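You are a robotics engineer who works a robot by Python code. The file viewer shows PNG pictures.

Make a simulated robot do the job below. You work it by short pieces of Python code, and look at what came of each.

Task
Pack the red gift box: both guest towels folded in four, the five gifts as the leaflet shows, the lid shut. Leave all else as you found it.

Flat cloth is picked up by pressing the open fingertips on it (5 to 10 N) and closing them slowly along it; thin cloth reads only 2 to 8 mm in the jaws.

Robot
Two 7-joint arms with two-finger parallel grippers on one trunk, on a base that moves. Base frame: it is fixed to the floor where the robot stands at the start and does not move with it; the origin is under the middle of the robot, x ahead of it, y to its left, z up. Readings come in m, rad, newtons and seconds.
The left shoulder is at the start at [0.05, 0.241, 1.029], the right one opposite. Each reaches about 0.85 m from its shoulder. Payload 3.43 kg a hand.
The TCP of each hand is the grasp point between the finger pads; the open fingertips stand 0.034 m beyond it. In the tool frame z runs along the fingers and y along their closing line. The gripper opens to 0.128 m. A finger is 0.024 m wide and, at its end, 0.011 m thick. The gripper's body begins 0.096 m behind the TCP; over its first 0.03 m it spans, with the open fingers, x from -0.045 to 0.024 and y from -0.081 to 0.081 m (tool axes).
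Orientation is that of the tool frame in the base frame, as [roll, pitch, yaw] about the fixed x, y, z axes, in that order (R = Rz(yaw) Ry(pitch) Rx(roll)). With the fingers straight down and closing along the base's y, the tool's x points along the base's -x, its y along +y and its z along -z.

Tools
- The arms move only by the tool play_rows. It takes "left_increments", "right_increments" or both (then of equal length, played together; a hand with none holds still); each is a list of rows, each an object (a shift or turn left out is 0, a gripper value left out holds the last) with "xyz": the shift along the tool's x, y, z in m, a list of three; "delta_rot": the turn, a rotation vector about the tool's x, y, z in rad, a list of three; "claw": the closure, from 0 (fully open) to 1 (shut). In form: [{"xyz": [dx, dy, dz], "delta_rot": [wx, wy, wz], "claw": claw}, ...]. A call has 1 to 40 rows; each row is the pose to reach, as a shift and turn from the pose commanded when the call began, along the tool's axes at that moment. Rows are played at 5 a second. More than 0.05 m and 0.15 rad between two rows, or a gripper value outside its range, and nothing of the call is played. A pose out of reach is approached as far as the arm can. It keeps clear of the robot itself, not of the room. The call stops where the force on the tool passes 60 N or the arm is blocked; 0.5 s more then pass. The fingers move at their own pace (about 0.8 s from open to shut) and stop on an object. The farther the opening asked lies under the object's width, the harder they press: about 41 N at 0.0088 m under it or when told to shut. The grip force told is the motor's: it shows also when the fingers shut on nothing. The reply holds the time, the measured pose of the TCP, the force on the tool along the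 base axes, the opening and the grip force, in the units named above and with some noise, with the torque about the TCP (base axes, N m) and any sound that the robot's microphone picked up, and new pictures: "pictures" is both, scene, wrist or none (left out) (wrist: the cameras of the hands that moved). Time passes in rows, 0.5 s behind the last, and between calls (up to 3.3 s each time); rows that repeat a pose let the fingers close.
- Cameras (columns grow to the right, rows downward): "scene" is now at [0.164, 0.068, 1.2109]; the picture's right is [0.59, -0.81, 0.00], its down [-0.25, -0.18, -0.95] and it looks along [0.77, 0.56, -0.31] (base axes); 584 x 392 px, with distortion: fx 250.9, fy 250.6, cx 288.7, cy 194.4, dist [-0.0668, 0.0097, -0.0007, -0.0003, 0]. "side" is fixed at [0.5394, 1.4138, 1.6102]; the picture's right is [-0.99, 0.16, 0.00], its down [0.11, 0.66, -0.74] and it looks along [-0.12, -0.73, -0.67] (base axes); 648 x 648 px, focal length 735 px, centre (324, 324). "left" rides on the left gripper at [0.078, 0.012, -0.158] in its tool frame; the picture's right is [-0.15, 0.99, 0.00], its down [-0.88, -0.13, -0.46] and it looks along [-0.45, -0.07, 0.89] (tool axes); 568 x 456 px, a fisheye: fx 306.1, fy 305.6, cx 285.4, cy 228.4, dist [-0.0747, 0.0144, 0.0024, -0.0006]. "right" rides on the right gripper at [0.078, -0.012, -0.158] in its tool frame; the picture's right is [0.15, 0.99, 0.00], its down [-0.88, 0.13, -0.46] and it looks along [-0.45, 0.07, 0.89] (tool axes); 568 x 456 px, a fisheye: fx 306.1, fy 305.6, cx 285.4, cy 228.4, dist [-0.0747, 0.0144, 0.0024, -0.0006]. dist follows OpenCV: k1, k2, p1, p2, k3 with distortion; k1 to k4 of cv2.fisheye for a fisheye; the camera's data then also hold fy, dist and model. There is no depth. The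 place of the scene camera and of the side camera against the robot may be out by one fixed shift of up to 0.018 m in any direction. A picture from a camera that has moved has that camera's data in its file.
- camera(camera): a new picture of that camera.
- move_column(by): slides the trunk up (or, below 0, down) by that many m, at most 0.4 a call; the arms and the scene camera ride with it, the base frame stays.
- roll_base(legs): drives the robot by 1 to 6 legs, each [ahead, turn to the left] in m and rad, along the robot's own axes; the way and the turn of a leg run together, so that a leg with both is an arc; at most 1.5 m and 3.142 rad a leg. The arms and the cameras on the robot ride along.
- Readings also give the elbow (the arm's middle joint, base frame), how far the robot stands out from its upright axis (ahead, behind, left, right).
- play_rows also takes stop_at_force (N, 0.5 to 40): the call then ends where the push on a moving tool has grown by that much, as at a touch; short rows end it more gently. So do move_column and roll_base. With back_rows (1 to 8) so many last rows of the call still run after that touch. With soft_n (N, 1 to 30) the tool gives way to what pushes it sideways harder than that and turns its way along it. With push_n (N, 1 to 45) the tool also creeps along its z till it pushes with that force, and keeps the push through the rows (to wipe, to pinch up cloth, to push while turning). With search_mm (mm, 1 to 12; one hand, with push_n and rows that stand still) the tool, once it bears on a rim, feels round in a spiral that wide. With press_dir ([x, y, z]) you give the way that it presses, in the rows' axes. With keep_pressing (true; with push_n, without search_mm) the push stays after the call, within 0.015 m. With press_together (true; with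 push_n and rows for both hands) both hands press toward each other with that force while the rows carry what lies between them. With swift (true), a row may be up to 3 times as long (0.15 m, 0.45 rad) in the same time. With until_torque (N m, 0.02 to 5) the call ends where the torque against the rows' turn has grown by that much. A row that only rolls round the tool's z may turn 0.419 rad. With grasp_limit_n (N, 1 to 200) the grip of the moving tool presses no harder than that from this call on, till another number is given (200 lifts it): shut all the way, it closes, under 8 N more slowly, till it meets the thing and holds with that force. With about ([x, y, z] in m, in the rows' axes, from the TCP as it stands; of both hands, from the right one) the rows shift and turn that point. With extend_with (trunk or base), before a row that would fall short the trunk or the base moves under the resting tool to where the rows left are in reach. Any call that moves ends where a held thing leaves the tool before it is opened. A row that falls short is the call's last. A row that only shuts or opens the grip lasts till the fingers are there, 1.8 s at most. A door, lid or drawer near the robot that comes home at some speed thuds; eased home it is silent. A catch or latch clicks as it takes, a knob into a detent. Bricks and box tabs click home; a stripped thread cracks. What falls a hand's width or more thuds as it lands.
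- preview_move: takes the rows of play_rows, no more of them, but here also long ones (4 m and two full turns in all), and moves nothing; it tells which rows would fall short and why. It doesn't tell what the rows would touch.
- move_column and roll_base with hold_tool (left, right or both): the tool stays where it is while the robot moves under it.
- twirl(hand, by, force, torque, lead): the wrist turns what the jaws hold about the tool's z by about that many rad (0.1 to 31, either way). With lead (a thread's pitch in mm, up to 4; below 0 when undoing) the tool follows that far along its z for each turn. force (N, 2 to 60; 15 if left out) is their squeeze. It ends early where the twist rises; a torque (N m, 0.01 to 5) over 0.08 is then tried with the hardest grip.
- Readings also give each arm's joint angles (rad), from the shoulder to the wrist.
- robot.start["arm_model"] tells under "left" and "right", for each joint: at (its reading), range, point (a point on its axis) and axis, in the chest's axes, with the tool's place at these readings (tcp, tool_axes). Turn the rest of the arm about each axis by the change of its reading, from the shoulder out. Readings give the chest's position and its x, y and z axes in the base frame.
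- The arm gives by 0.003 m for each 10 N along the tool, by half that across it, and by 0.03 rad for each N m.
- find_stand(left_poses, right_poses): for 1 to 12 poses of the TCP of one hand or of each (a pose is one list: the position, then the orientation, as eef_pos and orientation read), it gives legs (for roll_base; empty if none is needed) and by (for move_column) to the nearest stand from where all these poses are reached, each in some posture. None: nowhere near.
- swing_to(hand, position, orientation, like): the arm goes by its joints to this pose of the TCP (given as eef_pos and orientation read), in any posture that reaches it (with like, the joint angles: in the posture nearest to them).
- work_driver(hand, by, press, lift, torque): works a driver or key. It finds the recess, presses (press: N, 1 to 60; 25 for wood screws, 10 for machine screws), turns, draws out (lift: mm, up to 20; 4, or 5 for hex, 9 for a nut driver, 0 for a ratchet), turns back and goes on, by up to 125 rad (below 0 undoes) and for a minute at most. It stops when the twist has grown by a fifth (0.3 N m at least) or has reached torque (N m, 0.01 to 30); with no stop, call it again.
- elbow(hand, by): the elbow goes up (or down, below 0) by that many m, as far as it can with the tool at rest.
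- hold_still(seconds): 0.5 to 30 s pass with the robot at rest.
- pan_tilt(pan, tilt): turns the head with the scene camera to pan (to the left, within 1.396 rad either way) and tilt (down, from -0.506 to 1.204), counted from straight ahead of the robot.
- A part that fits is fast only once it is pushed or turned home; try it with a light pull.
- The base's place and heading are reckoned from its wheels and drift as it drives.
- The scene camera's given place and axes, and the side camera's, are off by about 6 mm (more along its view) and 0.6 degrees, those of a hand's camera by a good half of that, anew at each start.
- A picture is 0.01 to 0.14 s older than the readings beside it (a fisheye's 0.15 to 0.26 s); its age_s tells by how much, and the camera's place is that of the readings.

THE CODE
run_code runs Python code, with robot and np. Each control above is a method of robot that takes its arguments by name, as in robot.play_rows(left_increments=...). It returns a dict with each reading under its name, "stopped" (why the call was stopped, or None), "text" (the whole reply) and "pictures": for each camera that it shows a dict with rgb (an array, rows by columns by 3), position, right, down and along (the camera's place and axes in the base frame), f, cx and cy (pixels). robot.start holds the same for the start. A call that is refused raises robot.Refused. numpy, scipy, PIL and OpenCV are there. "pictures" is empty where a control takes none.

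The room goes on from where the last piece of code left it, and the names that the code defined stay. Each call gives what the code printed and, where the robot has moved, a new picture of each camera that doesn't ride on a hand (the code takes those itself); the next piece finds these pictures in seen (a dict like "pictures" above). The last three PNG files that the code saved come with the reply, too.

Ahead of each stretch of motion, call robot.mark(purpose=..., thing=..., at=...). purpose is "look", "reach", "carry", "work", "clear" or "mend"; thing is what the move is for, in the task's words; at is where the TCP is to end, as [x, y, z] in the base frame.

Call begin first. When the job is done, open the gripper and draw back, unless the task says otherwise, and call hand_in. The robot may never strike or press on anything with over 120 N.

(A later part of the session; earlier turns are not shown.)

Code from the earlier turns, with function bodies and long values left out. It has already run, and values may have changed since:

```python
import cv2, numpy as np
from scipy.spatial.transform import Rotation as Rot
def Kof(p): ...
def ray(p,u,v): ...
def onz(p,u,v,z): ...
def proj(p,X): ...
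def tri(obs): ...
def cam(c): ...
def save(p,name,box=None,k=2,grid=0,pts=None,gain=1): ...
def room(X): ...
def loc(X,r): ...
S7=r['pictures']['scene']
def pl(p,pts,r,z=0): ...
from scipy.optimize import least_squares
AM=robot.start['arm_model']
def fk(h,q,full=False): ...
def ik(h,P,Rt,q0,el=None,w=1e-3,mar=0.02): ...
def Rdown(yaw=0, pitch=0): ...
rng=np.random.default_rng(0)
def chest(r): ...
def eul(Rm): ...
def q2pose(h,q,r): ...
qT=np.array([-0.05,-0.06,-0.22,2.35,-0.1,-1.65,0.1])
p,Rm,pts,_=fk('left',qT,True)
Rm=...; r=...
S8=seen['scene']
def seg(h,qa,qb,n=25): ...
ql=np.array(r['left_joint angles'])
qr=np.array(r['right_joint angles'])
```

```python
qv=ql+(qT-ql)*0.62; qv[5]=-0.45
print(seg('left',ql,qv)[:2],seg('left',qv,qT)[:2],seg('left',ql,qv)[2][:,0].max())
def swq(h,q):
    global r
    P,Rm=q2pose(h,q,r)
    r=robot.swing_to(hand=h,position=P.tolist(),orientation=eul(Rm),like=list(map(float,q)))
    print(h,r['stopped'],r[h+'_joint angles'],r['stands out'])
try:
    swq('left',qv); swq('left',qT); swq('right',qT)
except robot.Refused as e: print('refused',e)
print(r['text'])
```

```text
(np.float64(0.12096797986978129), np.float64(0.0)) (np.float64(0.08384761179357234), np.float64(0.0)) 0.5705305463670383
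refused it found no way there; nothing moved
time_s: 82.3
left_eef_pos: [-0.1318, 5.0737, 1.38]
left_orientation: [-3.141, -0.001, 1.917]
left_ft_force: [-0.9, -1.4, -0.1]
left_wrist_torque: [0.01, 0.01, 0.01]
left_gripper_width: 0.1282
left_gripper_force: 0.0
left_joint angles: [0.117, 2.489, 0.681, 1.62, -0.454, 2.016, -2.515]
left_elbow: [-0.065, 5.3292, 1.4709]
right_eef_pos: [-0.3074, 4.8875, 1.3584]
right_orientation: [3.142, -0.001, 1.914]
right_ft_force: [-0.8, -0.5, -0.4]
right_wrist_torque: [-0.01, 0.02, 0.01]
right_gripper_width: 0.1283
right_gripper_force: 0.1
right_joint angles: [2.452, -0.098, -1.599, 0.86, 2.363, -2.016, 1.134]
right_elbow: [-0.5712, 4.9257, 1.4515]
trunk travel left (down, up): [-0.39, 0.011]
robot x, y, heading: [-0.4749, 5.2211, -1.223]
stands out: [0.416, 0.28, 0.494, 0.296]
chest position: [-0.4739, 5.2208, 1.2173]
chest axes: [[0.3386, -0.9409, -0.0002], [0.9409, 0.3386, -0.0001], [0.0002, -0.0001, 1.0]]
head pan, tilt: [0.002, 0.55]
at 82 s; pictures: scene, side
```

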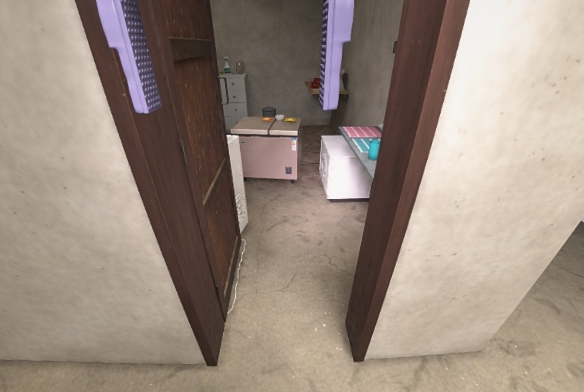

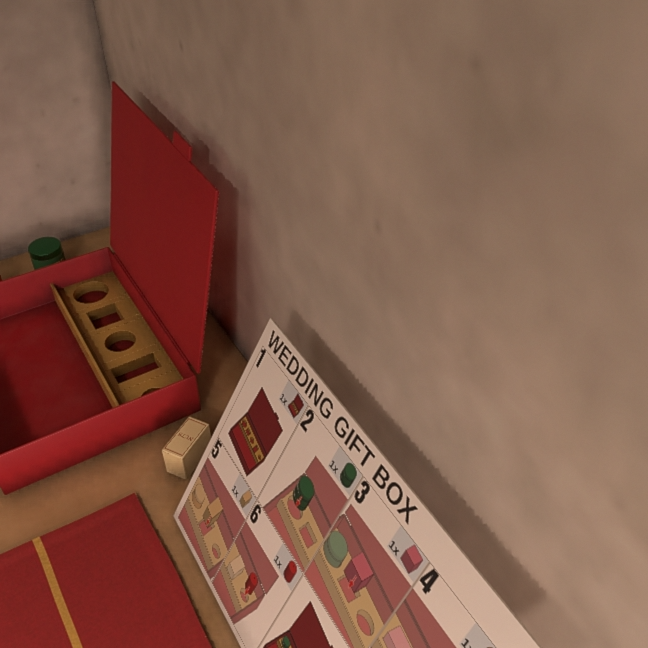

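```python
try:
    swq('right',qT)
    try: swq('left',qv); swq('left',qT)
    except robot.Refused as e: print('left refused',e)
except robot.Refused as e: print('right refused',e)
print(r['text'])
```

```text
right refused it found no way there; nothing moved
time_s: 82.3
left_eef_pos: [-0.1318, 5.0737, 1.38]
left_orientation: [-3.141, -0.001, 1.917]
left_ft_force: [-0.9, -1.4, -0.1]
left_wrist_torque: [0.01, 0.01, 0.01]
left_gripper_width: 0.1282
left_gripper_force: 0.0
left_joint angles: [0.117, 2.489, 0.681, 1.62, -0.454, 2.016, -2.515]
left_elbow: [-0.065, 5.3292, 1.4709]
right_eef_pos: [-0.3074, 4.8875, 1.3584]
right_orientation: [3.142, -0.001, 1.914]
right_ft_force: [-0.8, -0.5, -0.4]
right_wrist_torque: [-0.01, 0.02, 0.01]
right_gripper_width: 0.1283
right_gripper_force: 0.1
right_joint angles: [2.452, -0.098, -1.599, 0.86, 2.363, -2.016, 1.134]
right_elbow: [-0.5712, 4.9257, 1.4515]
trunk travel left (down, up): [-0.39, 0.011]
robot x, y, heading: [-0.4749, 5.2211, -1.223]
stands out: [0.416, 0.28, 0.494, 0.296]
chest position: [-0.4739, 5.2208, 1.2173]
chest axes: [[0.3386, -0.9409, -0.0002], [0.9409, 0.3386, -0.0001], [0.0002, -0.0001, 1.0]]
head pan, tilt: [0.002, 0.55]
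at 82 s; pictures: scene, side
```

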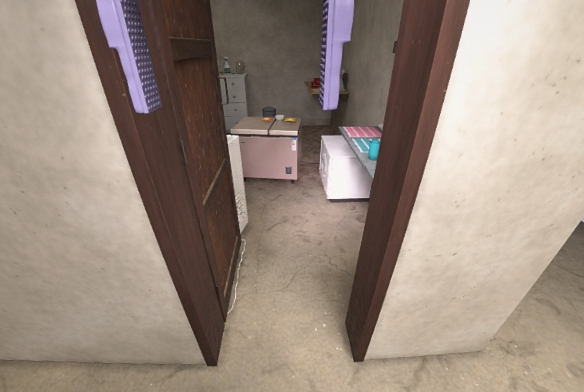

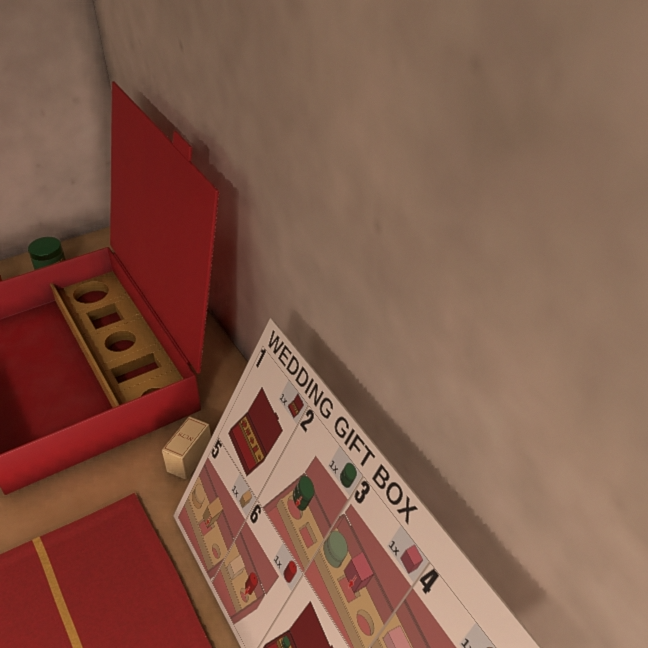

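```python
from scipy.spatial.transform import Slerp
def pose(h,rr=None):
    rr=rr or r
    return np.array(rr[h+'_eef_pos']),Rot.from_euler('xyz',rr[h+'_orientation']).as_matrix()
def inc(P0,R0,P,Rm,claw=None):
    d={'xyz':(R0.T@(np.array(P)-P0)).tolist(),'delta_rot':Rot.from_matrix(R0.T@Rm).as_rotvec().tolist()}
    if claw is not None: d['claw']=float(np.clip(claw,0,1))
    return d
def line(Pa,Ra,Pb,Rb,n=None,ds=0.04,da=0.12):
    ang=np.linalg.norm(Rot.from_matrix(Ra.T@Rb).as_rotvec())
    if n is None: n=max(1,int(np.ceil(max(np.linalg.norm(np.array(Pb)-Pa)/ds,ang/da))))
    sl=Slerp([0,1],Rot.from_matrix([Ra,Rb]))
    return [(Pa+(np.array(Pb)-Pa)*t,sl(t).as_matrix()) for t in np.arange(1,n+1)/n]
for h in ('right','left'):
    P0_,R0_=pose(h); P,Rm=q2pose(h,qT,r)
    rows=[inc(P0_,R0_,p,m) for p,m in line(P0_,R0_,P,Rm)]
    pv=robot.preview_move(**{h+'_increments':rows}); print(h,len(rows),pv)
```

```text
right 13 {'stopped': None, 'text': 'every row is in reach', 'every row is in reach': '', 'pictures': {}}
left 13 {'stopped': None, 'text': 'left hand would fall short: row 13 (row 13: joint 1, 2 at its end (1 is at the shoulder); short by 0.007 m and 0.017 rad; another posture of the arm reaches the last pose; with extend_with the robot looks for a place from which the rows are in reach)', 'left hand would fall short': 'row 13 (row 13: joint 1, 2 at its end (1 is at the shoulder); short by 0.007 m and 0.017 rad; another posture of the arm reaches the last pose; with extend_with the robot looks for a place from which the rows are in reach)', 'pictures': {}}
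at 82 s; pictures: scene, side
```

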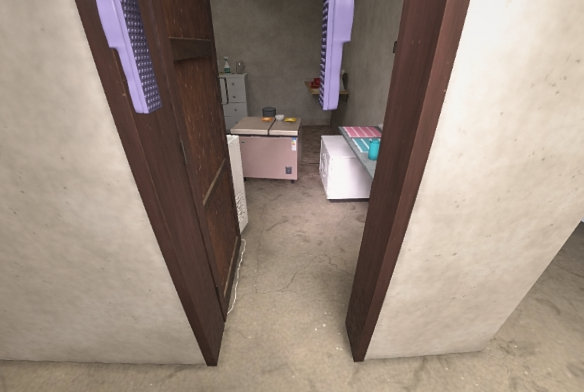

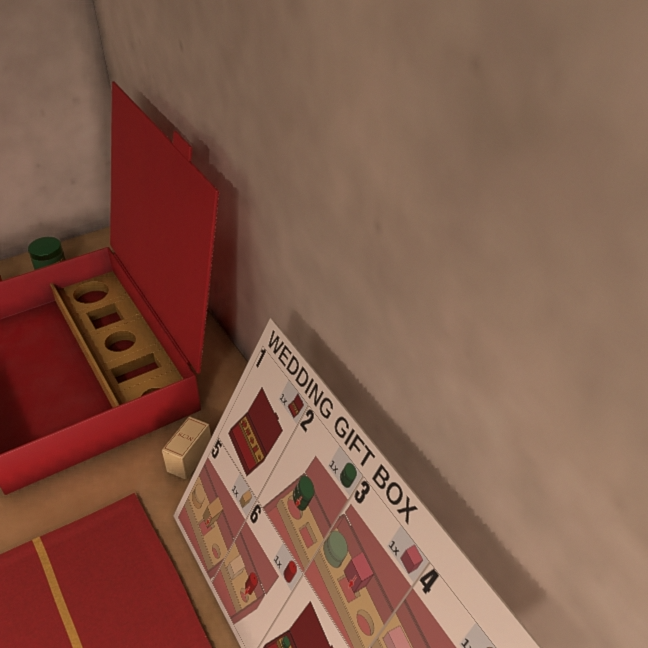

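```python
Pr,Rr=pose('right');Pl,Rl=pose('left')
c,A=chest(r)
Pt,Rt=q2pose('right',qT,r)
Pm=c+A@np.array([0.46,0.30,0.02]); Rmid=A@Rdown(0,0.5)
rr_=[inc(Pr,Rr,p,m) for p,m in line(Pr,Rr,Pt,Rt,n=13)]
rl_=[inc(Pl,Rl,p,m) for p,m in line(Pl,Rl,Pm,Rmid,n=13)]
print(robot.preview_move(left_increments=rl_,right_increments=rr_)['text'])
r=robot.play_rows(left_increments=rl_,right_increments=rr_)
print(r['text'])
ql=np.array(r['left_joint angles']);qr=np.array(r['right_joint angles'])
print(seg('left',ql,qT)[:2],seg('right',qr,qT)[:2], fk('right',qr,True)[2][3])
```

```text
every row is in reach
time_s: 85.5
left_eef_pos: [-0.0376, 4.8898, 1.2377]
left_orientation: [-3.137, 0.499, 1.918]
left_ft_force: [-0.2, -0.3, 0.8]
left_wrist_torque: [0.01, 0.0, -0.01]
left_gripper_width: 0.1282
left_gripper_force: 0.1
left_joint angles: [-0.161, 2.279, 0.585, 1.93, -1.107, 1.213, -2.44]
left_elbow: [0.0027, 5.2876, 1.419]
right_eef_pos: [-0.4783, 4.7625, 0.9102]
right_orientation: [3.071, 0.66, 1.947]
right_ft_force: [-0.7, -0.2, 0.8]
right_wrist_torque: [0.02, -0.01, -0.03]
right_gripper_width: 0.1283
right_gripper_force: 0.0
right_joint angles: [1.689, 0.791, -2.203, 2.356, 0.496, -1.169, 1.871]
right_elbow: [-0.8049, 4.8044, 1.2286]
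left joints allow a turn about the tool's z of: [0.524, -5.585]
right joints allow a turn about the tool's z of: [2.793, -5.236]
trunk travel left (down, up): [-0.39, 0.011]
robot x, y, heading: [-0.4749, 5.2211, -1.223]
stands out: [0.487, 0.28, 0.544, 0.521]
chest position: [-0.4733, 5.2208, 1.2165]
chest axes: [[0.3386, -0.9409, 0.0001], [0.9409, 0.3386, 0.0], [0.0, 0.0001, 1.0]]
head pan, tilt: [0.002, 0.55]
(np.float64(0.17445333064956656), np.float64(0.0)) (np.float64(0.26077243140612527), np.float64(0.0)) [ 0.2792 -0.4502  0.0153]
at 86 s; pictures: scene, side
```

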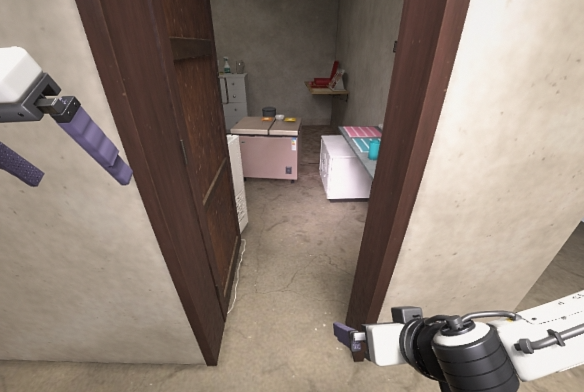

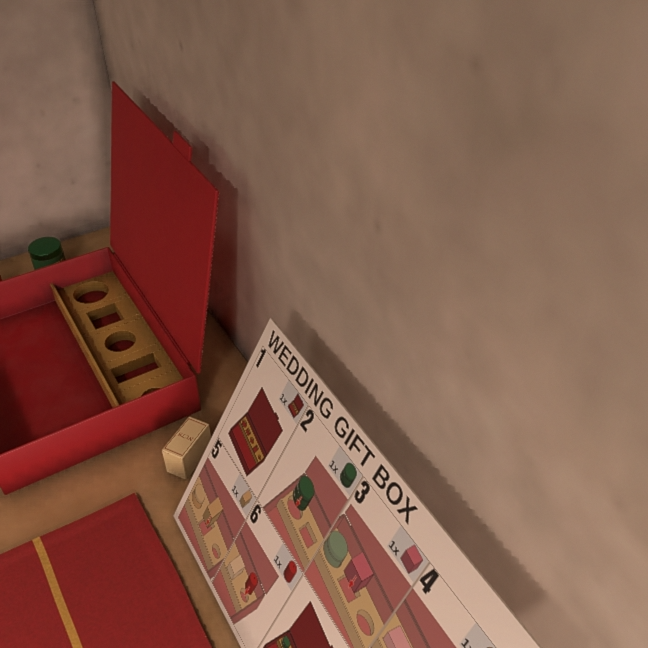

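```python
try: swq('left',qT)
except robot.Refused as e: print('left refused',e)
r=robot.elbow(hand='right',by=-0.33)
print(r['text'])
print(fk('right',r['right_joint angles'],True)[2][3],fk('left',r['left_joint angles'],True)[2][3])
```

```text
left refused it found no way there; nothing moved
time_s: 88.4
left_eef_pos: [-0.0373, 4.89, 1.2379]
left_orientation: [-3.137, 0.499, 1.918]
left_ft_force: [-1.0, 0.4, 0.0]
left_wrist_torque: [-0.02, 0.02, 0.0]
left_gripper_width: 0.1282
left_gripper_force: 0.0
left_joint angles: [-0.159, 2.276, 0.578, 1.939, -1.11, 1.206, -2.436]
left_elbow: [0.0035, 5.2883, 1.4246]
right_eef_pos: [-0.4787, 4.7617, 0.9107]
right_orientation: [3.069, 0.658, 1.947]
right_ft_force: [-0.6, -0.5, 0.0]
right_wrist_torque: [0.04, -0.01, 0.05]
right_gripper_width: 0.1283
right_gripper_force: 0.0
right_joint angles: [0.068, 0.297, -0.407, 2.349, 0.086, -1.655, 0.482]
right_elbow: [-0.7481, 5.0302, 0.9228]
right hand out of reach, approached as far as the arm can: row 1
trunk travel left (down, up): [-0.39, 0.011]
robot x, y, heading: [-0.4749, 5.2211, -1.223]
stands out: [0.486, 0.28, 0.545, 0.388]
chest position: [-0.4737, 5.2207, 1.2187]
chest axes: [[0.3386, -0.9409, 0.0001], [0.9409, 0.3386, -0.0002], [0.0002, 0.0002, 1.0]]
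head pan, tilt: [0.002, 0.55]
[ 0.0886 -0.3243 -0.2968] [0.0997 0.4701 0.204 ]
at 88 s; pictures: scene, side
```

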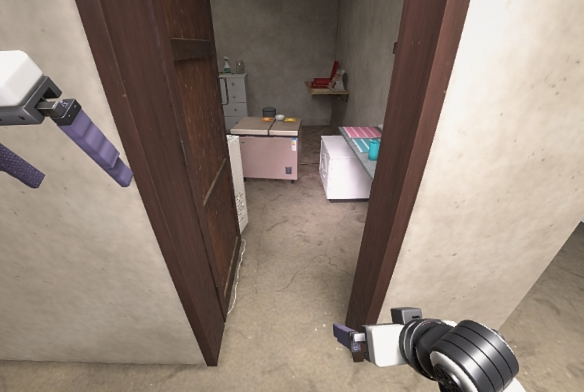

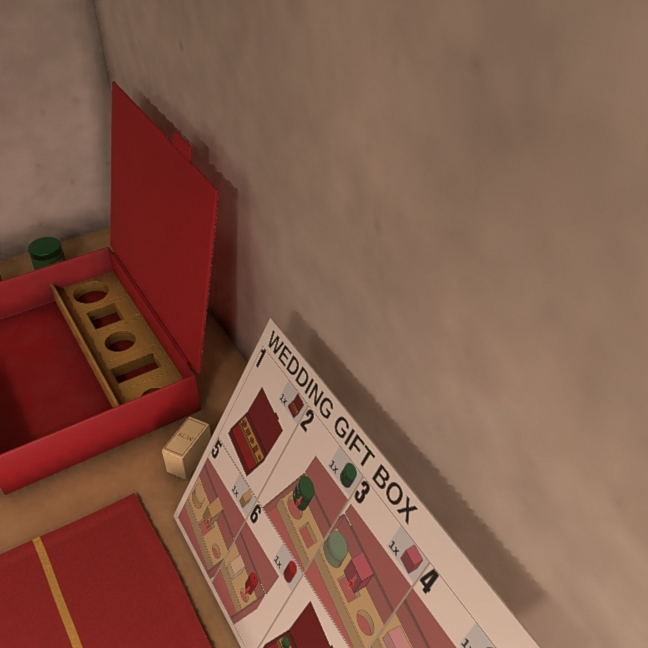

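```python
try: swq('right',qT)
except robot.Refused as e: print('right refused',e)
print(fk('right',r['right_joint angles'],True)[2][3], r['stands out'])
```

```text
right refused it found no way there; nothing moved
[ 0.0886 -0.3243 -0.2968] [0.486, 0.28, 0.545, 0.388]
at 88 s; pictures: scene, side
```

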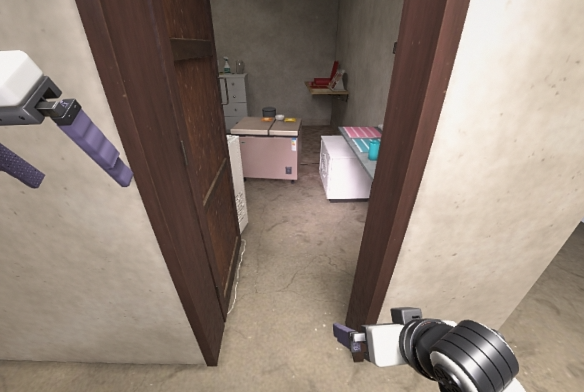

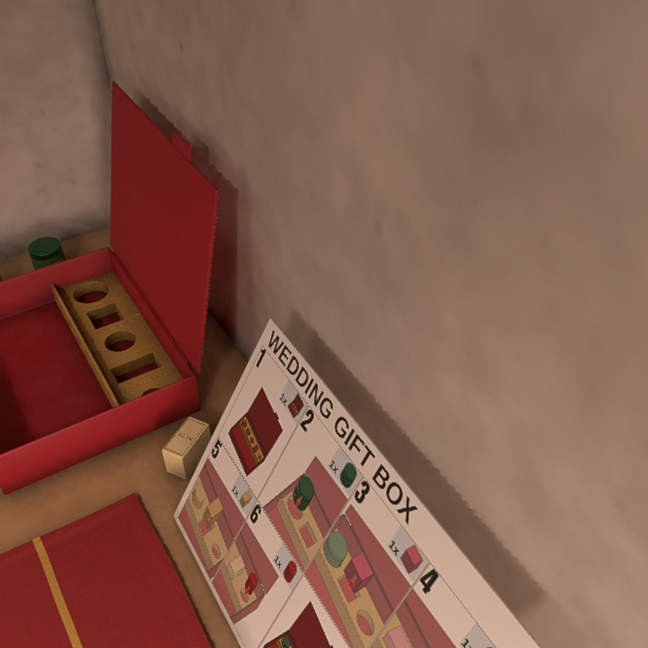

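```python
done=False
for j1 in (0.3,0.5,0.7,0.9):
    q=np.array([j1,-0.02,-0.15,2.35-max(0,j1-0.3)*0.7,0.0,-1.85,0.1])
    p,Rm,pts,_=fk('right',q,True); print(j1,p,pts[3],seg('right',np.array(r['right_joint angles']),q)[:2])
    try: swq('right',q); qT2=q; break
    except robot.Refused as e: print('refused',e)
print(fk('right',r['right_joint angles'],True)[2][3], r['stands out'])
```

```text
0.3 [ 0.4852 -0.1809 -0.1998] [ 0.1604 -0.232  -0.2902] (np.float64(0.005385479138831423), np.float64(0.0))
right None [0.637, 0.731, -0.675, 2.351, 0.483, -1.634, 0.929] [0.523, 0.28, 0.545, 0.511]
[ 0.2048 -0.4388 -0.1829] [0.523, 0.28, 0.545, 0.511]
at 90 s; pictures: scene, side
```

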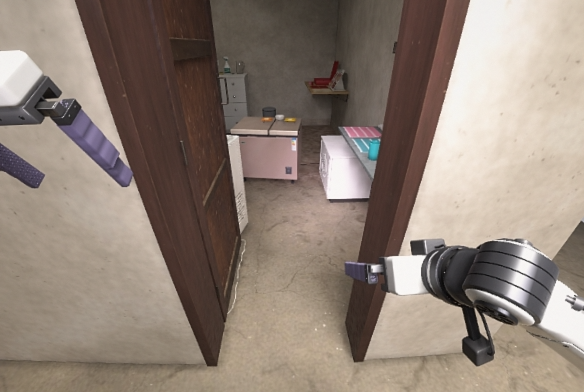

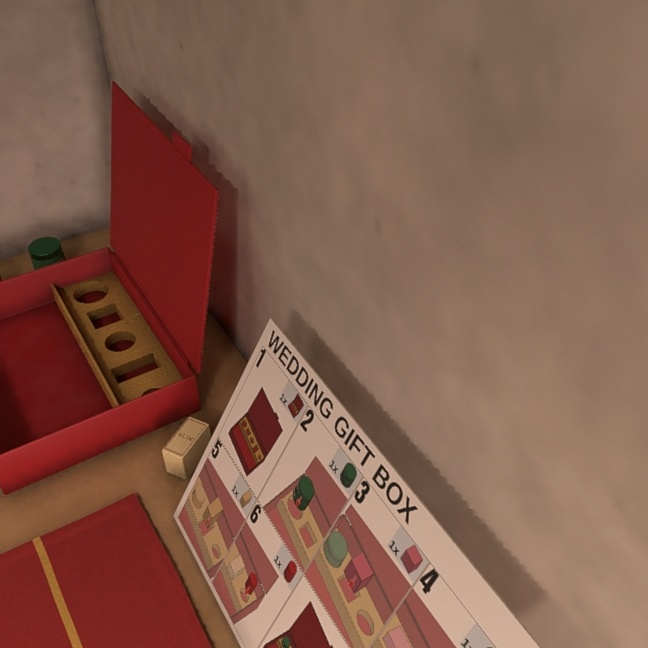

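```python
def swivel_sols(h,P,Rm,q0,angs=(0,20,40,60,80)):
    sg=1 if h=='left' else -1
    W=P-0.236*Rm[:,2]; Sh=np.array([0.05,sg*0.2412,0]); d=W-Sh; u=d/np.linalg.norm(d)
    dn=np.array([0,0,-1.]); dn=dn-u*(dn@u); dn/=np.linalg.norm(dn); out=np.cross(u,dn); out*=np.sign(out[1]*sg)
    rad=np.sqrt(max(0.306**2-(np.linalg.norm(d)/2)**2,1e-4)); res=[]; q=q0
    for a_ in angs:
        el=Sh+d/2+rad*(np.cos(np.radians(a_))*dn+np.sin(np.radians(a_))*out)
        q,e=ik(h,P,Rm,q,el=el,w=1e-4); res.append((a_,q,e,fk(h,q,True)[2][3]))
    return res
ql=np.array(r['left_joint angles'])
for nm,P,Rm in [('tuck',np.array([0.61,0.125,-0.217]),Rdown(0,0.4)),('v1',np.array([0.58,0.25,-0.15]),Rdown(0,0.9)),('v2',np.array([0.55,0.33,-0.2]),Rdown(0,0.7)),('v3',np.array([0.58,0.2,-0.25]),Rdown(0,0.5))]:
    print(nm)
    for a_,q,e,el in swivel_sols('left',P,Rm,qT):
        d=seg('left',ql,q); print(a_,q.round(2),round(e,4),el.round(3),round(d[0],3),round(d[1],3),d[2][:,0].max().round(3))
print(swivel_sols('right',*fk('right',r['right_joint angles']),qT,angs=(30,40,50,60)))
```

```text
tuck
0 [ 0.84 -0.18 -0.16  1.45 -0.1  -1.92  0.19] 0.0 [ 0.29   0.182 -0.188] 0.363 0.01 0.664
20 [ 0.91  0.03 -0.42  1.45  0.24 -1.9   0.44] 0.0 [ 0.306  0.244 -0.176] 0.344 0.005 0.681
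40 [ 1.03  0.23 -0.7   1.45  0.57 -1.81  0.66] 0.0 [ 0.319  0.299 -0.144] 0.323 0.0 0.696
60 [ 1.21  0.38 -1.02  1.45  0.85 -1.66  0.84] 0.0 [ 0.329  0.339 -0.094] 0.3 0.0 0.707
80 [ 1.44  0.46 -1.38  1.45  1.11 -1.46  0.97] 0.0 [ 0.335  0.361 -0.032] 0.273 0.0 0.714
v1
0 [ 0.55  0.01  0.02  2.07  0.02 -1.72 -0.01] 0.0 [ 0.229  0.246 -0.254] 0.261 0.0 0.594
20 [ 0.57  0.31 -0.17  2.07  0.23 -1.68  0.29] 0.0 [ 0.227  0.332 -0.239] 0.234 0.0 0.603
40 [ 0.66  0.59 -0.39  2.07  0.42 -1.59  0.58] 0.0 [ 0.225  0.408 -0.195] 0.21 0.0 0.611
60 [ 0.87  0.84 -0.72  2.07  0.58 -1.44  0.85] 0.0 [ 0.225  0.464 -0.128] 0.188 0.0 0.616
80 [ 1.28  1.01 -1.24  2.07  0.69 -1.26  1.1 ] 0.0 [ 0.225  0.494 -0.046] 0.165 0.0 0.618
v2
0 [ 0.52  0.13  0.22  2.01  0.17 -1.86 -0.15] 0.0 [ 0.219  0.284 -0.257] 0.321 0.0 0.561
20 [ 0.48  0.41  0.03  2.01  0.42 -1.77  0.15] 0.0 [ 0.199  0.366 -0.242] 0.28 0.0 0.575
40 [ 0.51  0.7  -0.18  2.01  0.63 -1.62  0.41] 0.0 [ 0.183  0.439 -0.199] 0.244 0.0 0.589
60 [ 0.64  0.98 -0.47  2.01  0.8  -1.42  0.63] 0.0 [ 0.173  0.493 -0.134] 0.213 0.0 0.599
80 [ 1.08  1.19 -1.06  2.01  0.93 -1.19  0.83] 0.0 [ 0.17   0.523 -0.053] 0.186 0.0 0.6
v3
0 [ 0.61 -0.06 -0.08  1.75 -0.05 -1.87  0.07] 0.0 [ 0.243  0.222 -0.243] 0.318 0.0 0.615
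20 [ 0.66  0.2  -0.31  1.75  0.25 -1.84  0.35] 0.0 [ 0.252  0.297 -0.229] 0.297 0.0 0.632
40 [ 0.78  0.44 -0.58  1.75  0.52 -1.73  0.61] 0.0 [ 0.262  0.363 -0.191] 0.275 0.0 0.647
60 [ 0.99  0.63 -0.92  1.75  0.76 -1.57  0.83] 0.0 [ 0.273  0.412 -0.132] 0.251 0.0 0.658
80 [ 1.3   0.75 -1.35  1.75  0.96 -1.36  1.01] 0.0 [ 0.283  0.437 -0.06 ] 0.223 0.0 0.664
[(30, array([ 0.4187,  0.4165, -0.3865,  2.3512,  0.2925, -1.7766,  0.5802]), np.float64(3.956398672051929e-05), array([ 0.1834, -0.3597, -0.2542])), (40, array([ 0.4953,  0.5601, -0.4953,  2.3511,  0.3823, -1.7224,  0.7367]), np.float64(3.963742648974994e-05), array([ 0.1927, -0.3978, -0.2271])), (50, array([ 0.5998,  0.6945, -0.6295,  2.3511,  0.4619, -1.6554,  0.8866]), np.float64(3.971402054011374e-05), array([ 0.202 , -0.4305, -0.1937])), (60, array([ 0.7425,  0.8145, -0.8003,  2.351 ,  0.5304, -1.5776,  1.0302]), np.float64(3.972535887366182e-05), array([ 0.2111, -0.4568, -0.1549]))]
at 90 s; pictures: none, as the robot has not moved
```

```python
best=[]
for x in (0.54,0.58):
  for y in (0.22,0.3):
    for z in (-0.2,-0.12):
      for pit in (0.9,1.2):
        P=np.array([x,y,z]);Rm=Rdown(0,pit)
        ss=swivel_sols('left',P,Rm,qT,angs=(40,55,70))
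        d=[seg('left',ql,s_[1]) for s_ in ss]
        best.append((max(k[0] for k in d),max(k[1] for k in d),max(k[2][:,0].max() for k in d),x,y,z,pit,ss[1][1].round(2),max(s_[2] for s_ in ss)))
best.sort(key=lambda t:t[0])
for b in best[:6]: print(b)
```

```text
(np.float64(0.10201647044952139), np.float64(0.0), np.float64(0.5741210301605381), 0.54, 0.22, -0.2, 1.2, array([ 0.4 ,  0.79, -0.68,  2.27, -0.07, -1.21,  1.01]), np.float64(3.326448346014861e-05))
(np.float64(0.108487977157636), np.float64(0.0), np.float64(0.5640652987003054), 0.54, 0.3, -0.2, 1.2, array([ 0.1 ,  0.86, -0.26,  2.25,  0.12, -0.99,  0.82]), np.float64(3.119313890099684e-05))
(np.float64(0.12208764183128112), np.float64(0.0), np.float64(0.5708191853772995), 0.54, 0.22, -0.12, 1.2, array([ 0.62,  0.8 , -0.63,  2.35,  0.16, -1.41,  0.94]), np.float64(3.9557004454604967e-05))
(np.float64(0.12856981293260045), np.float64(0.0), np.float64(0.6035190091503341), 0.58, 0.22, -0.2, 1.2, array([ 0.5 ,  0.75, -0.71,  2.13, -0.02, -1.15,  0.99]), np.float64(2.6204255367202382e-05))
(np.float64(0.13662891955040182), np.float64(0.0), np.float64(0.5935926228597425), 0.58, 0.3, -0.2, 1.2, array([ 0.28,  0.85, -0.38,  2.11,  0.15, -0.96,  0.81]), np.float64(2.486077310193794e-05))
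(np.float64(0.13888531508957902), np.float64(0.0), np.float64(0.5598275510722512), 0.54, 0.3, -0.12, 1.2, array([ 0.33,  0.93, -0.24,  2.33,  0.35, -1.2 ,  0.78]), np.float64(3.748017111841952e-05))
at 90 s; pictures: none, as the robot has not moved
```

```python
c,A=chest(r)
try:
    r=robot.swing_to(hand='left',position=(c+A@[0.54,0.22,-0.2]).tolist(),orientation=eul(A@Rdown(0,1.2)),like=[0.4,0.79,-0.68,2.27,-0.07,-1.21,1.01])
    print(r['text'])
    c,A=chest(r); kw={}
    for h,sg in (('left',1),('right',-1)):
        P0_,R0_=pose(h)
        kw[h+'_increments']=[inc(P0_,R0_,p,m) for p,m in line(P0_,R0_,c+A@[0.635,sg*0.125,-0.2],A@Rdown(0,0.45),n=7)]
    print(robot.preview_move(**kw)['text'])
except robot.Refused as e: print('refused',e)
```

```text
time_s: 94.7
left_eef_pos: [-0.0844, 4.7877, 1.0179]
left_orientation: [-3.141, 1.196, 1.917]
left_ft_force: [0.6, 0.7, 0.2]
left_wrist_torque: [0.02, 0.02, -0.03]
left_gripper_width: 0.1282
left_gripper_force: 0.0
left_joint angles: [0.454, 0.838, -0.75, 2.269, -0.066, -1.215, 1.08]
left_elbow: [0.015, 5.2276, 1.0309]
right_eef_pos: [-0.4791, 4.7019, 1.0198]
right_orientation: [3.072, 0.801, 1.942]
right_ft_force: [-0.5, -0.4, -0.5]
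right_wrist_torque: [-0.02, 0.0, 0.0]
right_gripper_width: 0.1283
right_gripper_force: 0.1
right_joint angles: [0.634, 0.731, -0.675, 2.351, 0.48, -1.63, 0.927]
right_elbow: [-0.8191, 4.8805, 1.036]
trunk travel left (down, up): [-0.39, 0.011]
robot x, y, heading: [-0.4749, 5.2211, -1.223]
stands out: [0.576, 0.28, 0.533, 0.511]
chest position: [-0.4739, 5.2205, 1.2192]
chest axes: [[0.3386, -0.9409, 0.0], [0.9409, 0.3386, 0.0], [0.0, 0.0, 1.0]]
head pan, tilt: [0.002, 0.55]
every row is in reach
at 95 s; pictures: scene, side
```

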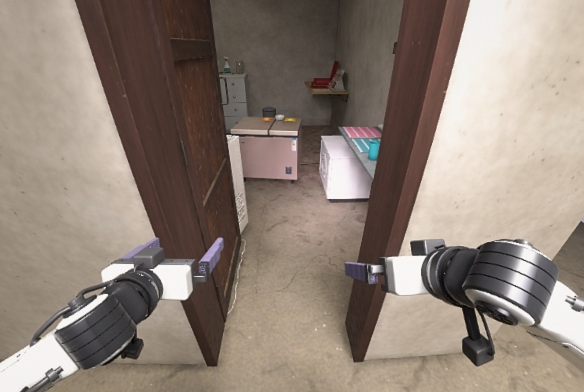

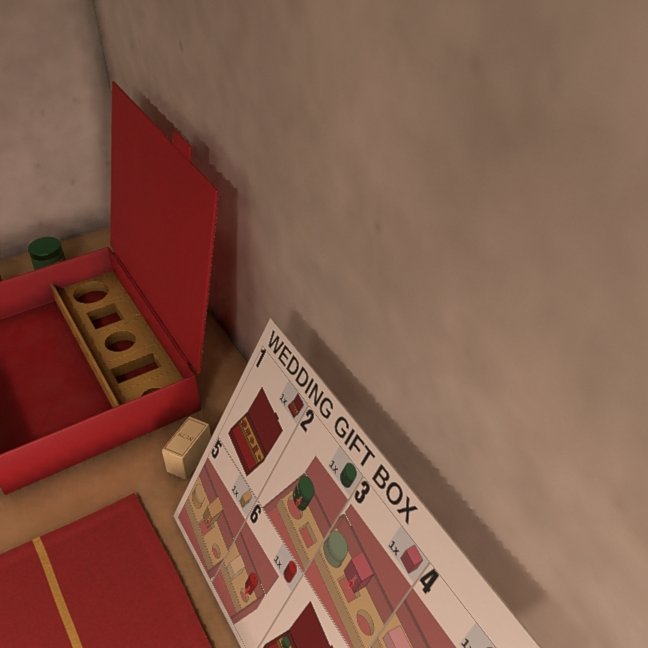

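```python
r=robot.play_rows(**kw)
print(r['stopped'],r['stands out'])
for h in ('left','right'):
    el=fk(h,r[h+'_joint angles'],True)[2][3]
    P,Rm=fk(h,r[h+'_joint angles']); low=swivel_sols(h,P,Rm,qT,angs=(0,))[0][3]
    print(h,el,low)
    r=robot.elbow(hand=h,by=float(low[2]-el[2]))
    print(fk(h,r[h+'_joint angles'],True)[2][3],r['stands out'])
print(r['text'])
```

```text
None [0.662, 0.28, 0.377, 0.377]
left [ 0.331   0.3043 -0.1165] [ 0.3036  0.1812 -0.1691]
[ 0.3143  0.2291 -0.1628] [0.662, 0.28, 0.295, 0.377]
right [ 0.3294 -0.3052 -0.1197] [ 0.3012 -0.1813 -0.1727]
[ 0.31   -0.2193 -0.1686] [0.663, 0.28, 0.295, 0.294]
time_s: 99.0
left_eef_pos: [-0.1397, 4.663, 1.021]
left_orientation: [-3.14, 0.451, 1.92]
left_ft_force: [0.0, 0.8, 0.7]
left_wrist_torque: [0.0, 0.02, -0.03]
left_gripper_width: 0.1282
left_gripper_force: 0.0
left_joint angles: [0.956, -0.017, -0.356, 1.372, 0.162, -1.85, 0.372]
left_elbow: [-0.1528, 5.0006, 1.0568]
right_eef_pos: [-0.3769, 4.5827, 1.0182]
right_orientation: [3.138, 0.443, 1.922]
right_ft_force: [0.9, 0.3, -0.1]
right_wrist_torque: [-0.01, 0.01, -0.01]
right_gripper_width: 0.1283
right_gripper_force: 0.0
right_joint angles: [0.934, -0.051, -0.311, 1.382, 0.11, -1.861, 0.326]
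right_elbow: [-0.5767, 4.8541, 1.0497]
trunk travel left (down, up): [-0.39, 0.011]
robot x, y, heading: [-0.4749, 5.2211, -1.223]
stands out: [0.663, 0.28, 0.295, 0.294]
chest position: [-0.473, 5.2201, 1.219]
chest axes: [[0.3386, -0.9409, 0.0], [0.9409, 0.3386, -0.0003], [0.0002, 0.0001, 1.0]]
head pan, tilt: [0.002, 0.55]
at 99 s; pictures: scene, side
```

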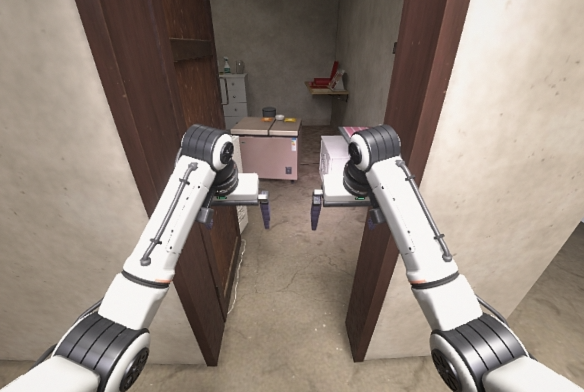

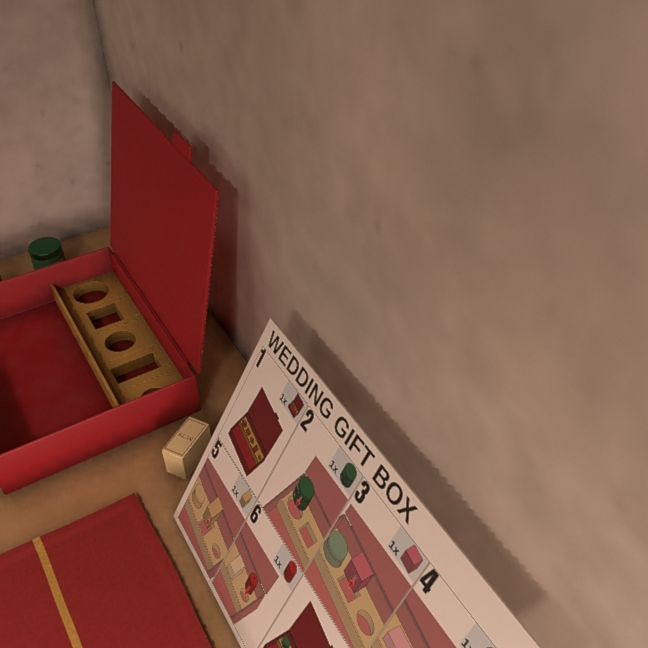

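```python
S9=seen['scene'];r9=r
L9=cam('left');R9=cam('right')
save(L9,'l.png',k=2,grid=50,gain=1.2);save(R9,'r.png',k=2,grid=50,gain=1.2)
save(S8,'s.png',box=(200,40,400,260),k=6,grid=20,gain=1.3)
```

```text
at 99 s; pictures: l.png, r.png, s.png
```

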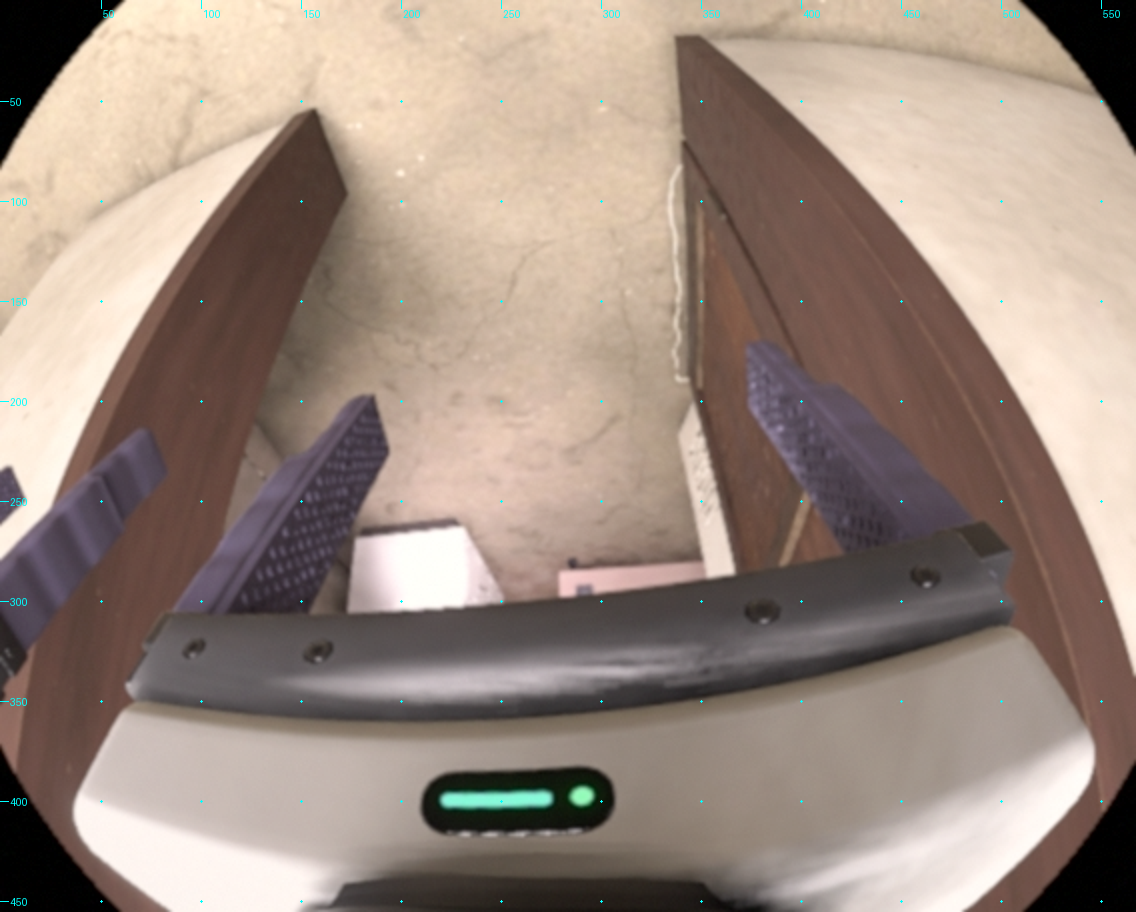

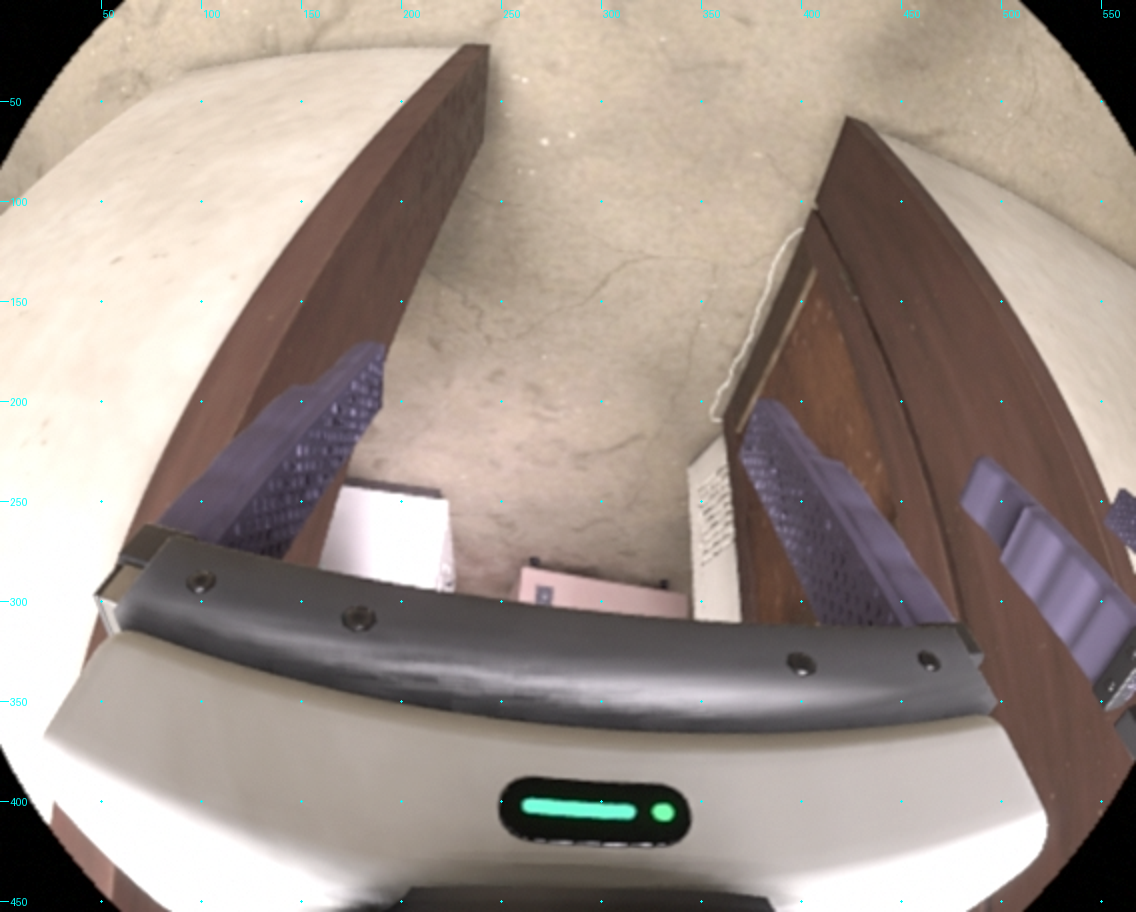

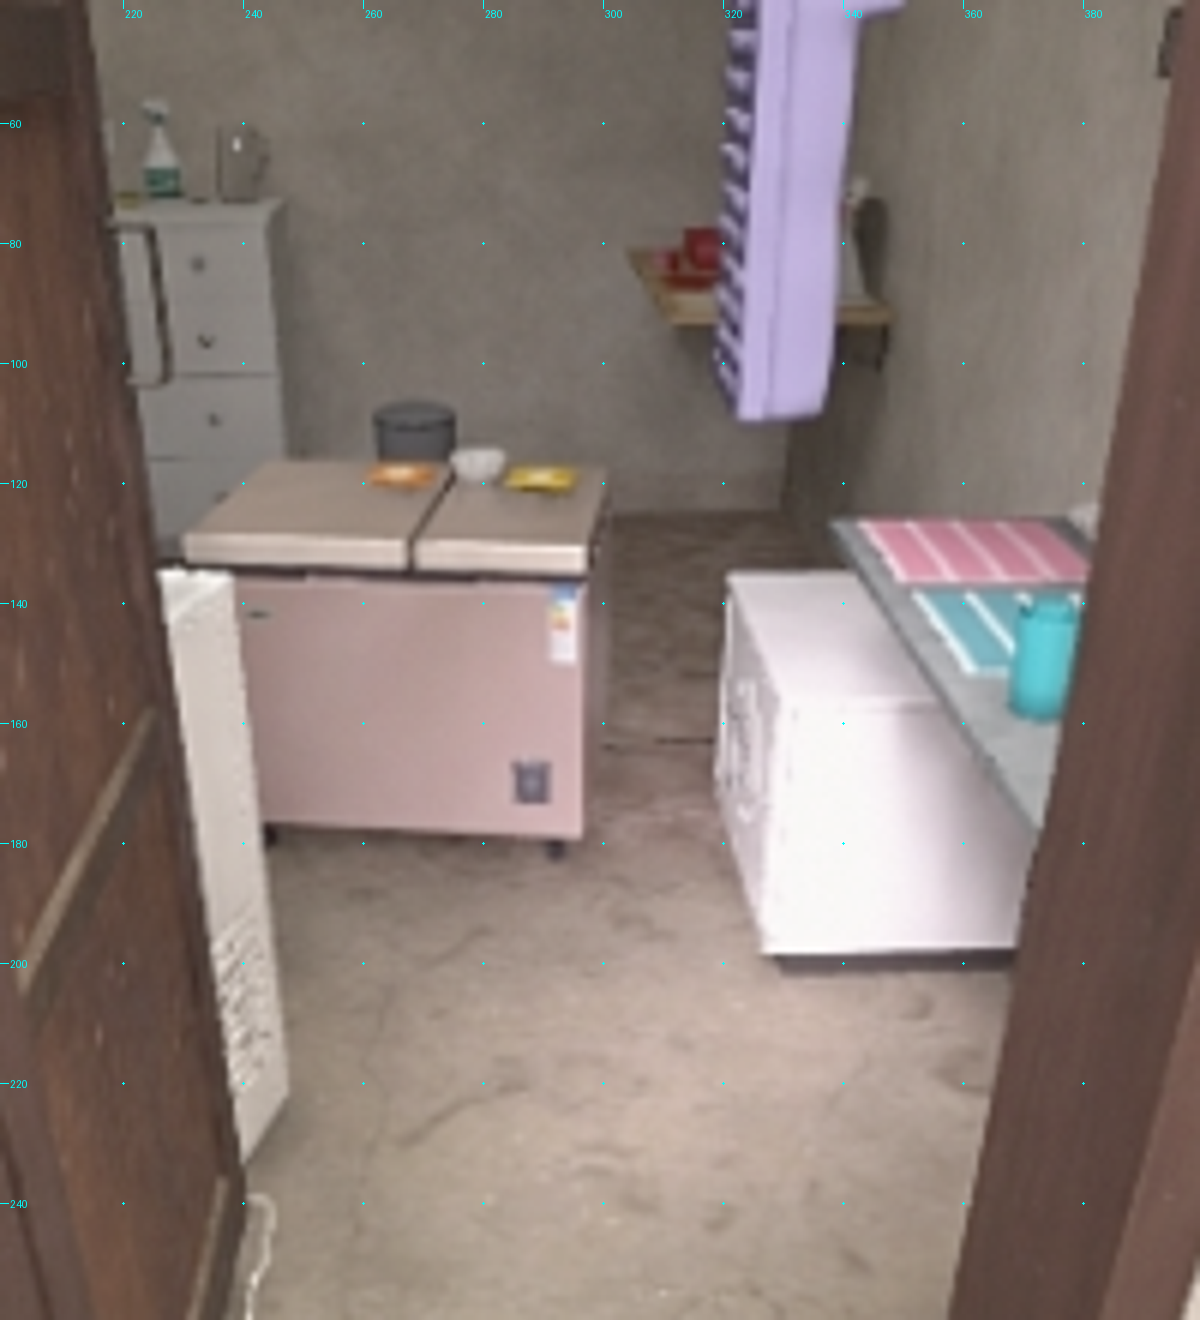

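```python
def T(obs,rr=None):
    X,e=tri(obs); return np.r_[loc(X,rr or r),X[2]].round(3),e
print('handle top',T([(S7,220.5,38),(S8,224.3,78)]))
print('handle bot',T([(S7,223,67),(S8,227,103)]))
print('counter far',T([(S7,340.5,101.5),(S8,338,126.5)]))
print('freezer FR top',T([(S7,297.5,110.5),(S8,297.3,130)]))
print('freezer BR top',T([(S7,301.5,101),(S8,300.5,117.5)]))
print('freezer BL top',T([(S7,244.5,99.3),(S8,246,116)]))
print('white top',T([(S7,235.3,108.5),(S8,238,135)]))
print('cab top',T([(S7,331,136),(S8,329.5,156.5)]))
print('shelf near',T([(S7,311,77),(S8,311.5,91.5)]))
print('shelf far',T([(S7,304,69.5),(S8,304,81.5)]))
pl(L9,dict(jl0=(337.5,17),jl1=(340,68),jr0=(157,54),jr1=(173,95),cab=(228,259),cabw=(178,263),fz=(285.5,279),wh=(338,214),cable=(336,185),cable2=(334,100)),r)
pl(R9,dict(jl0=(423,58),jl1=(407,100),jr0=(244,22),jr1=(241.5,68),cab=(220,243),fz=(267,278),fzl=(331,290),wh=(343,232),wh0=(361,217),cable=(355,207)),r)
pl(S8,dict(cn=(372,177),cf=(338,126.5)),r,z=0.8)
pl(S8,dict(fzfl=(230,128.5),fzfr=(297.3,130),br=(300.5,117.5),bl=(246,116)),r,z=0.6)
```

```text
handle top (array([1.622, 0.34 , 1.216]), [[-0.3, 0.0], [0.3, -0.0]])
handle bot (array([1.651, 0.349, 1.08 ]), [[-0.0, 0.0], [0.0, -0.0]])
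counter far (array([ 2.095, -0.382,  0.815]), [[-0.0, -0.0], [0.0, -0.0]])
freezer FR top (array([ 2.585, -0.085,  0.636]), [[0.1, 0.0], [-0.1, -0.0]])
freezer BR top (array([ 3.132, -0.144,  0.618]), [[-0.3, -0.0], [0.3, 0.0]])
freezer BL top (array([3.112, 0.493, 0.642]), [[0.1, -0.0], [-0.1, -0.0]])
white top (array([1.936, 0.364, 0.799]), [[0.0, 0.0], [-0.0, -0.0]])
cab top (array([ 2.244, -0.361,  0.502]), [[0.2, 0.0], [-0.2, -0.0]])
shelf near (array([ 3.826, -0.309,  0.798]), [[0.6, -0.0], [-0.5, 0.0]])
shelf far (array([ 4.73 , -0.259,  0.817]), [[0.2, -0.0], [-0.2, -0.0]])
jl0 (337.5, 17) [0.759 0.364]
jl1 (340, 68) [0.988 0.36 ]
jr0 (157, 54) [ 0.771 -0.333]
jr1 (173, 95) [ 0.979 -0.329]
cab (228, 259) [ 2.254 -0.435]
cabw (178, 263) [ 2.237 -0.824]
fz (285.5, 279) [ 2.645 -0.077]
wh (338, 214) [1.912 0.334]
cable (336, 185) [1.664 0.324]
cable2 (334, 100) [1.142 0.328]
jl0 (423, 58) [0.758 0.374]
jl1 (407, 100) [0.972 0.375]
jr0 (244, 22) [ 0.767 -0.321]
jr1 (241.5, 68) [ 0.972 -0.313]
cab (220, 243) [ 2.208 -0.41 ]
fz (267, 278) [ 2.614 -0.054]
fzl (331, 290) [2.701 0.486]
wh (343, 232) [1.914 0.349]
wh0 (361, 217) [1.753 0.411]
cable (355, 207) [1.678 0.35 ]
cn (372, 177) [ 1.28  -0.414]
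cf (338, 126.5) [ 2.147 -0.392]
fzfl (230, 128.5) [2.763 0.612]
fzfr (297.3, 130) [ 2.703 -0.09 ]
br (300.5, 117.5) [ 3.202 -0.143]
bl (246, 116) [3.28 0.52]
at 99 s; pictures: none, as the robot has not moved
```

```python
robot.mark(purpose="reach",thing="the shelf with the red gift box, through the doorway",at=[0.2,3.9,1.02])
r=robot.roll_base(legs=[[0.3,0.03],[0.3,-0.025]])
print(r['text']); print(loc(r['robot x, y, heading'],r9),r['robot x, y, heading'][2]-r9['robot x, y, heading'][2])
S10=r['pictures']['scene'];r10=r
L10=cam('left');R10=cam('right')
save(S10,'s.png',k=2,grid=50,gain=1.2);save(L10,'l.png',k=2,grid=50,gain=1.2);save(R10,'r.png',k=2,grid=50,gain=1.2)
```

```text
time_s: 103.0
left_eef_pos: [0.0706, 4.1098, 1.0219]
left_orientation: [-3.138, 0.451, 1.924]
left_ft_force: [0.9, -0.1, -0.5]
left_wrist_torque: [-0.01, 0.02, -0.01]
left_gripper_width: 0.1282
left_gripper_force: 0.0
left_joint angles: [0.956, -0.017, -0.356, 1.372, 0.162, -1.85, 0.372]
left_elbow: [0.0578, 4.4496, 1.0573]
right_eef_pos: [-0.1666, 4.0258, 1.0181]
right_orientation: [-3.14, 0.449, 1.925]
right_ft_force: [-0.2, 0.1, 0.5]
right_wrist_torque: [0.01, 0.03, -0.01]
right_gripper_width: 0.1283
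right_gripper_force: 0.0
right_joint angles: [0.935, -0.049, -0.316, 1.382, 0.11, -1.859, 0.33]
right_elbow: [-0.3657, 4.2996, 1.0504]
trunk travel left (down, up): [-0.39, 0.011]
robot x, y, heading: [-0.2617, 4.6646, -1.221]
stands out: [0.663, 0.28, 0.295, 0.294]
chest position: [-0.267, 4.6651, 1.2196]
chest axes: [[0.3428, -0.9394, -0.0003], [0.9394, 0.3428, 0.0], [0.0001, -0.0003, 1.0]]
head pan, tilt: [0.002, 0.55]
[0.5958 0.0108] 0.0020000000000000018
at 103 s; pictures: scene, side, s.png, l.png, r.png
```

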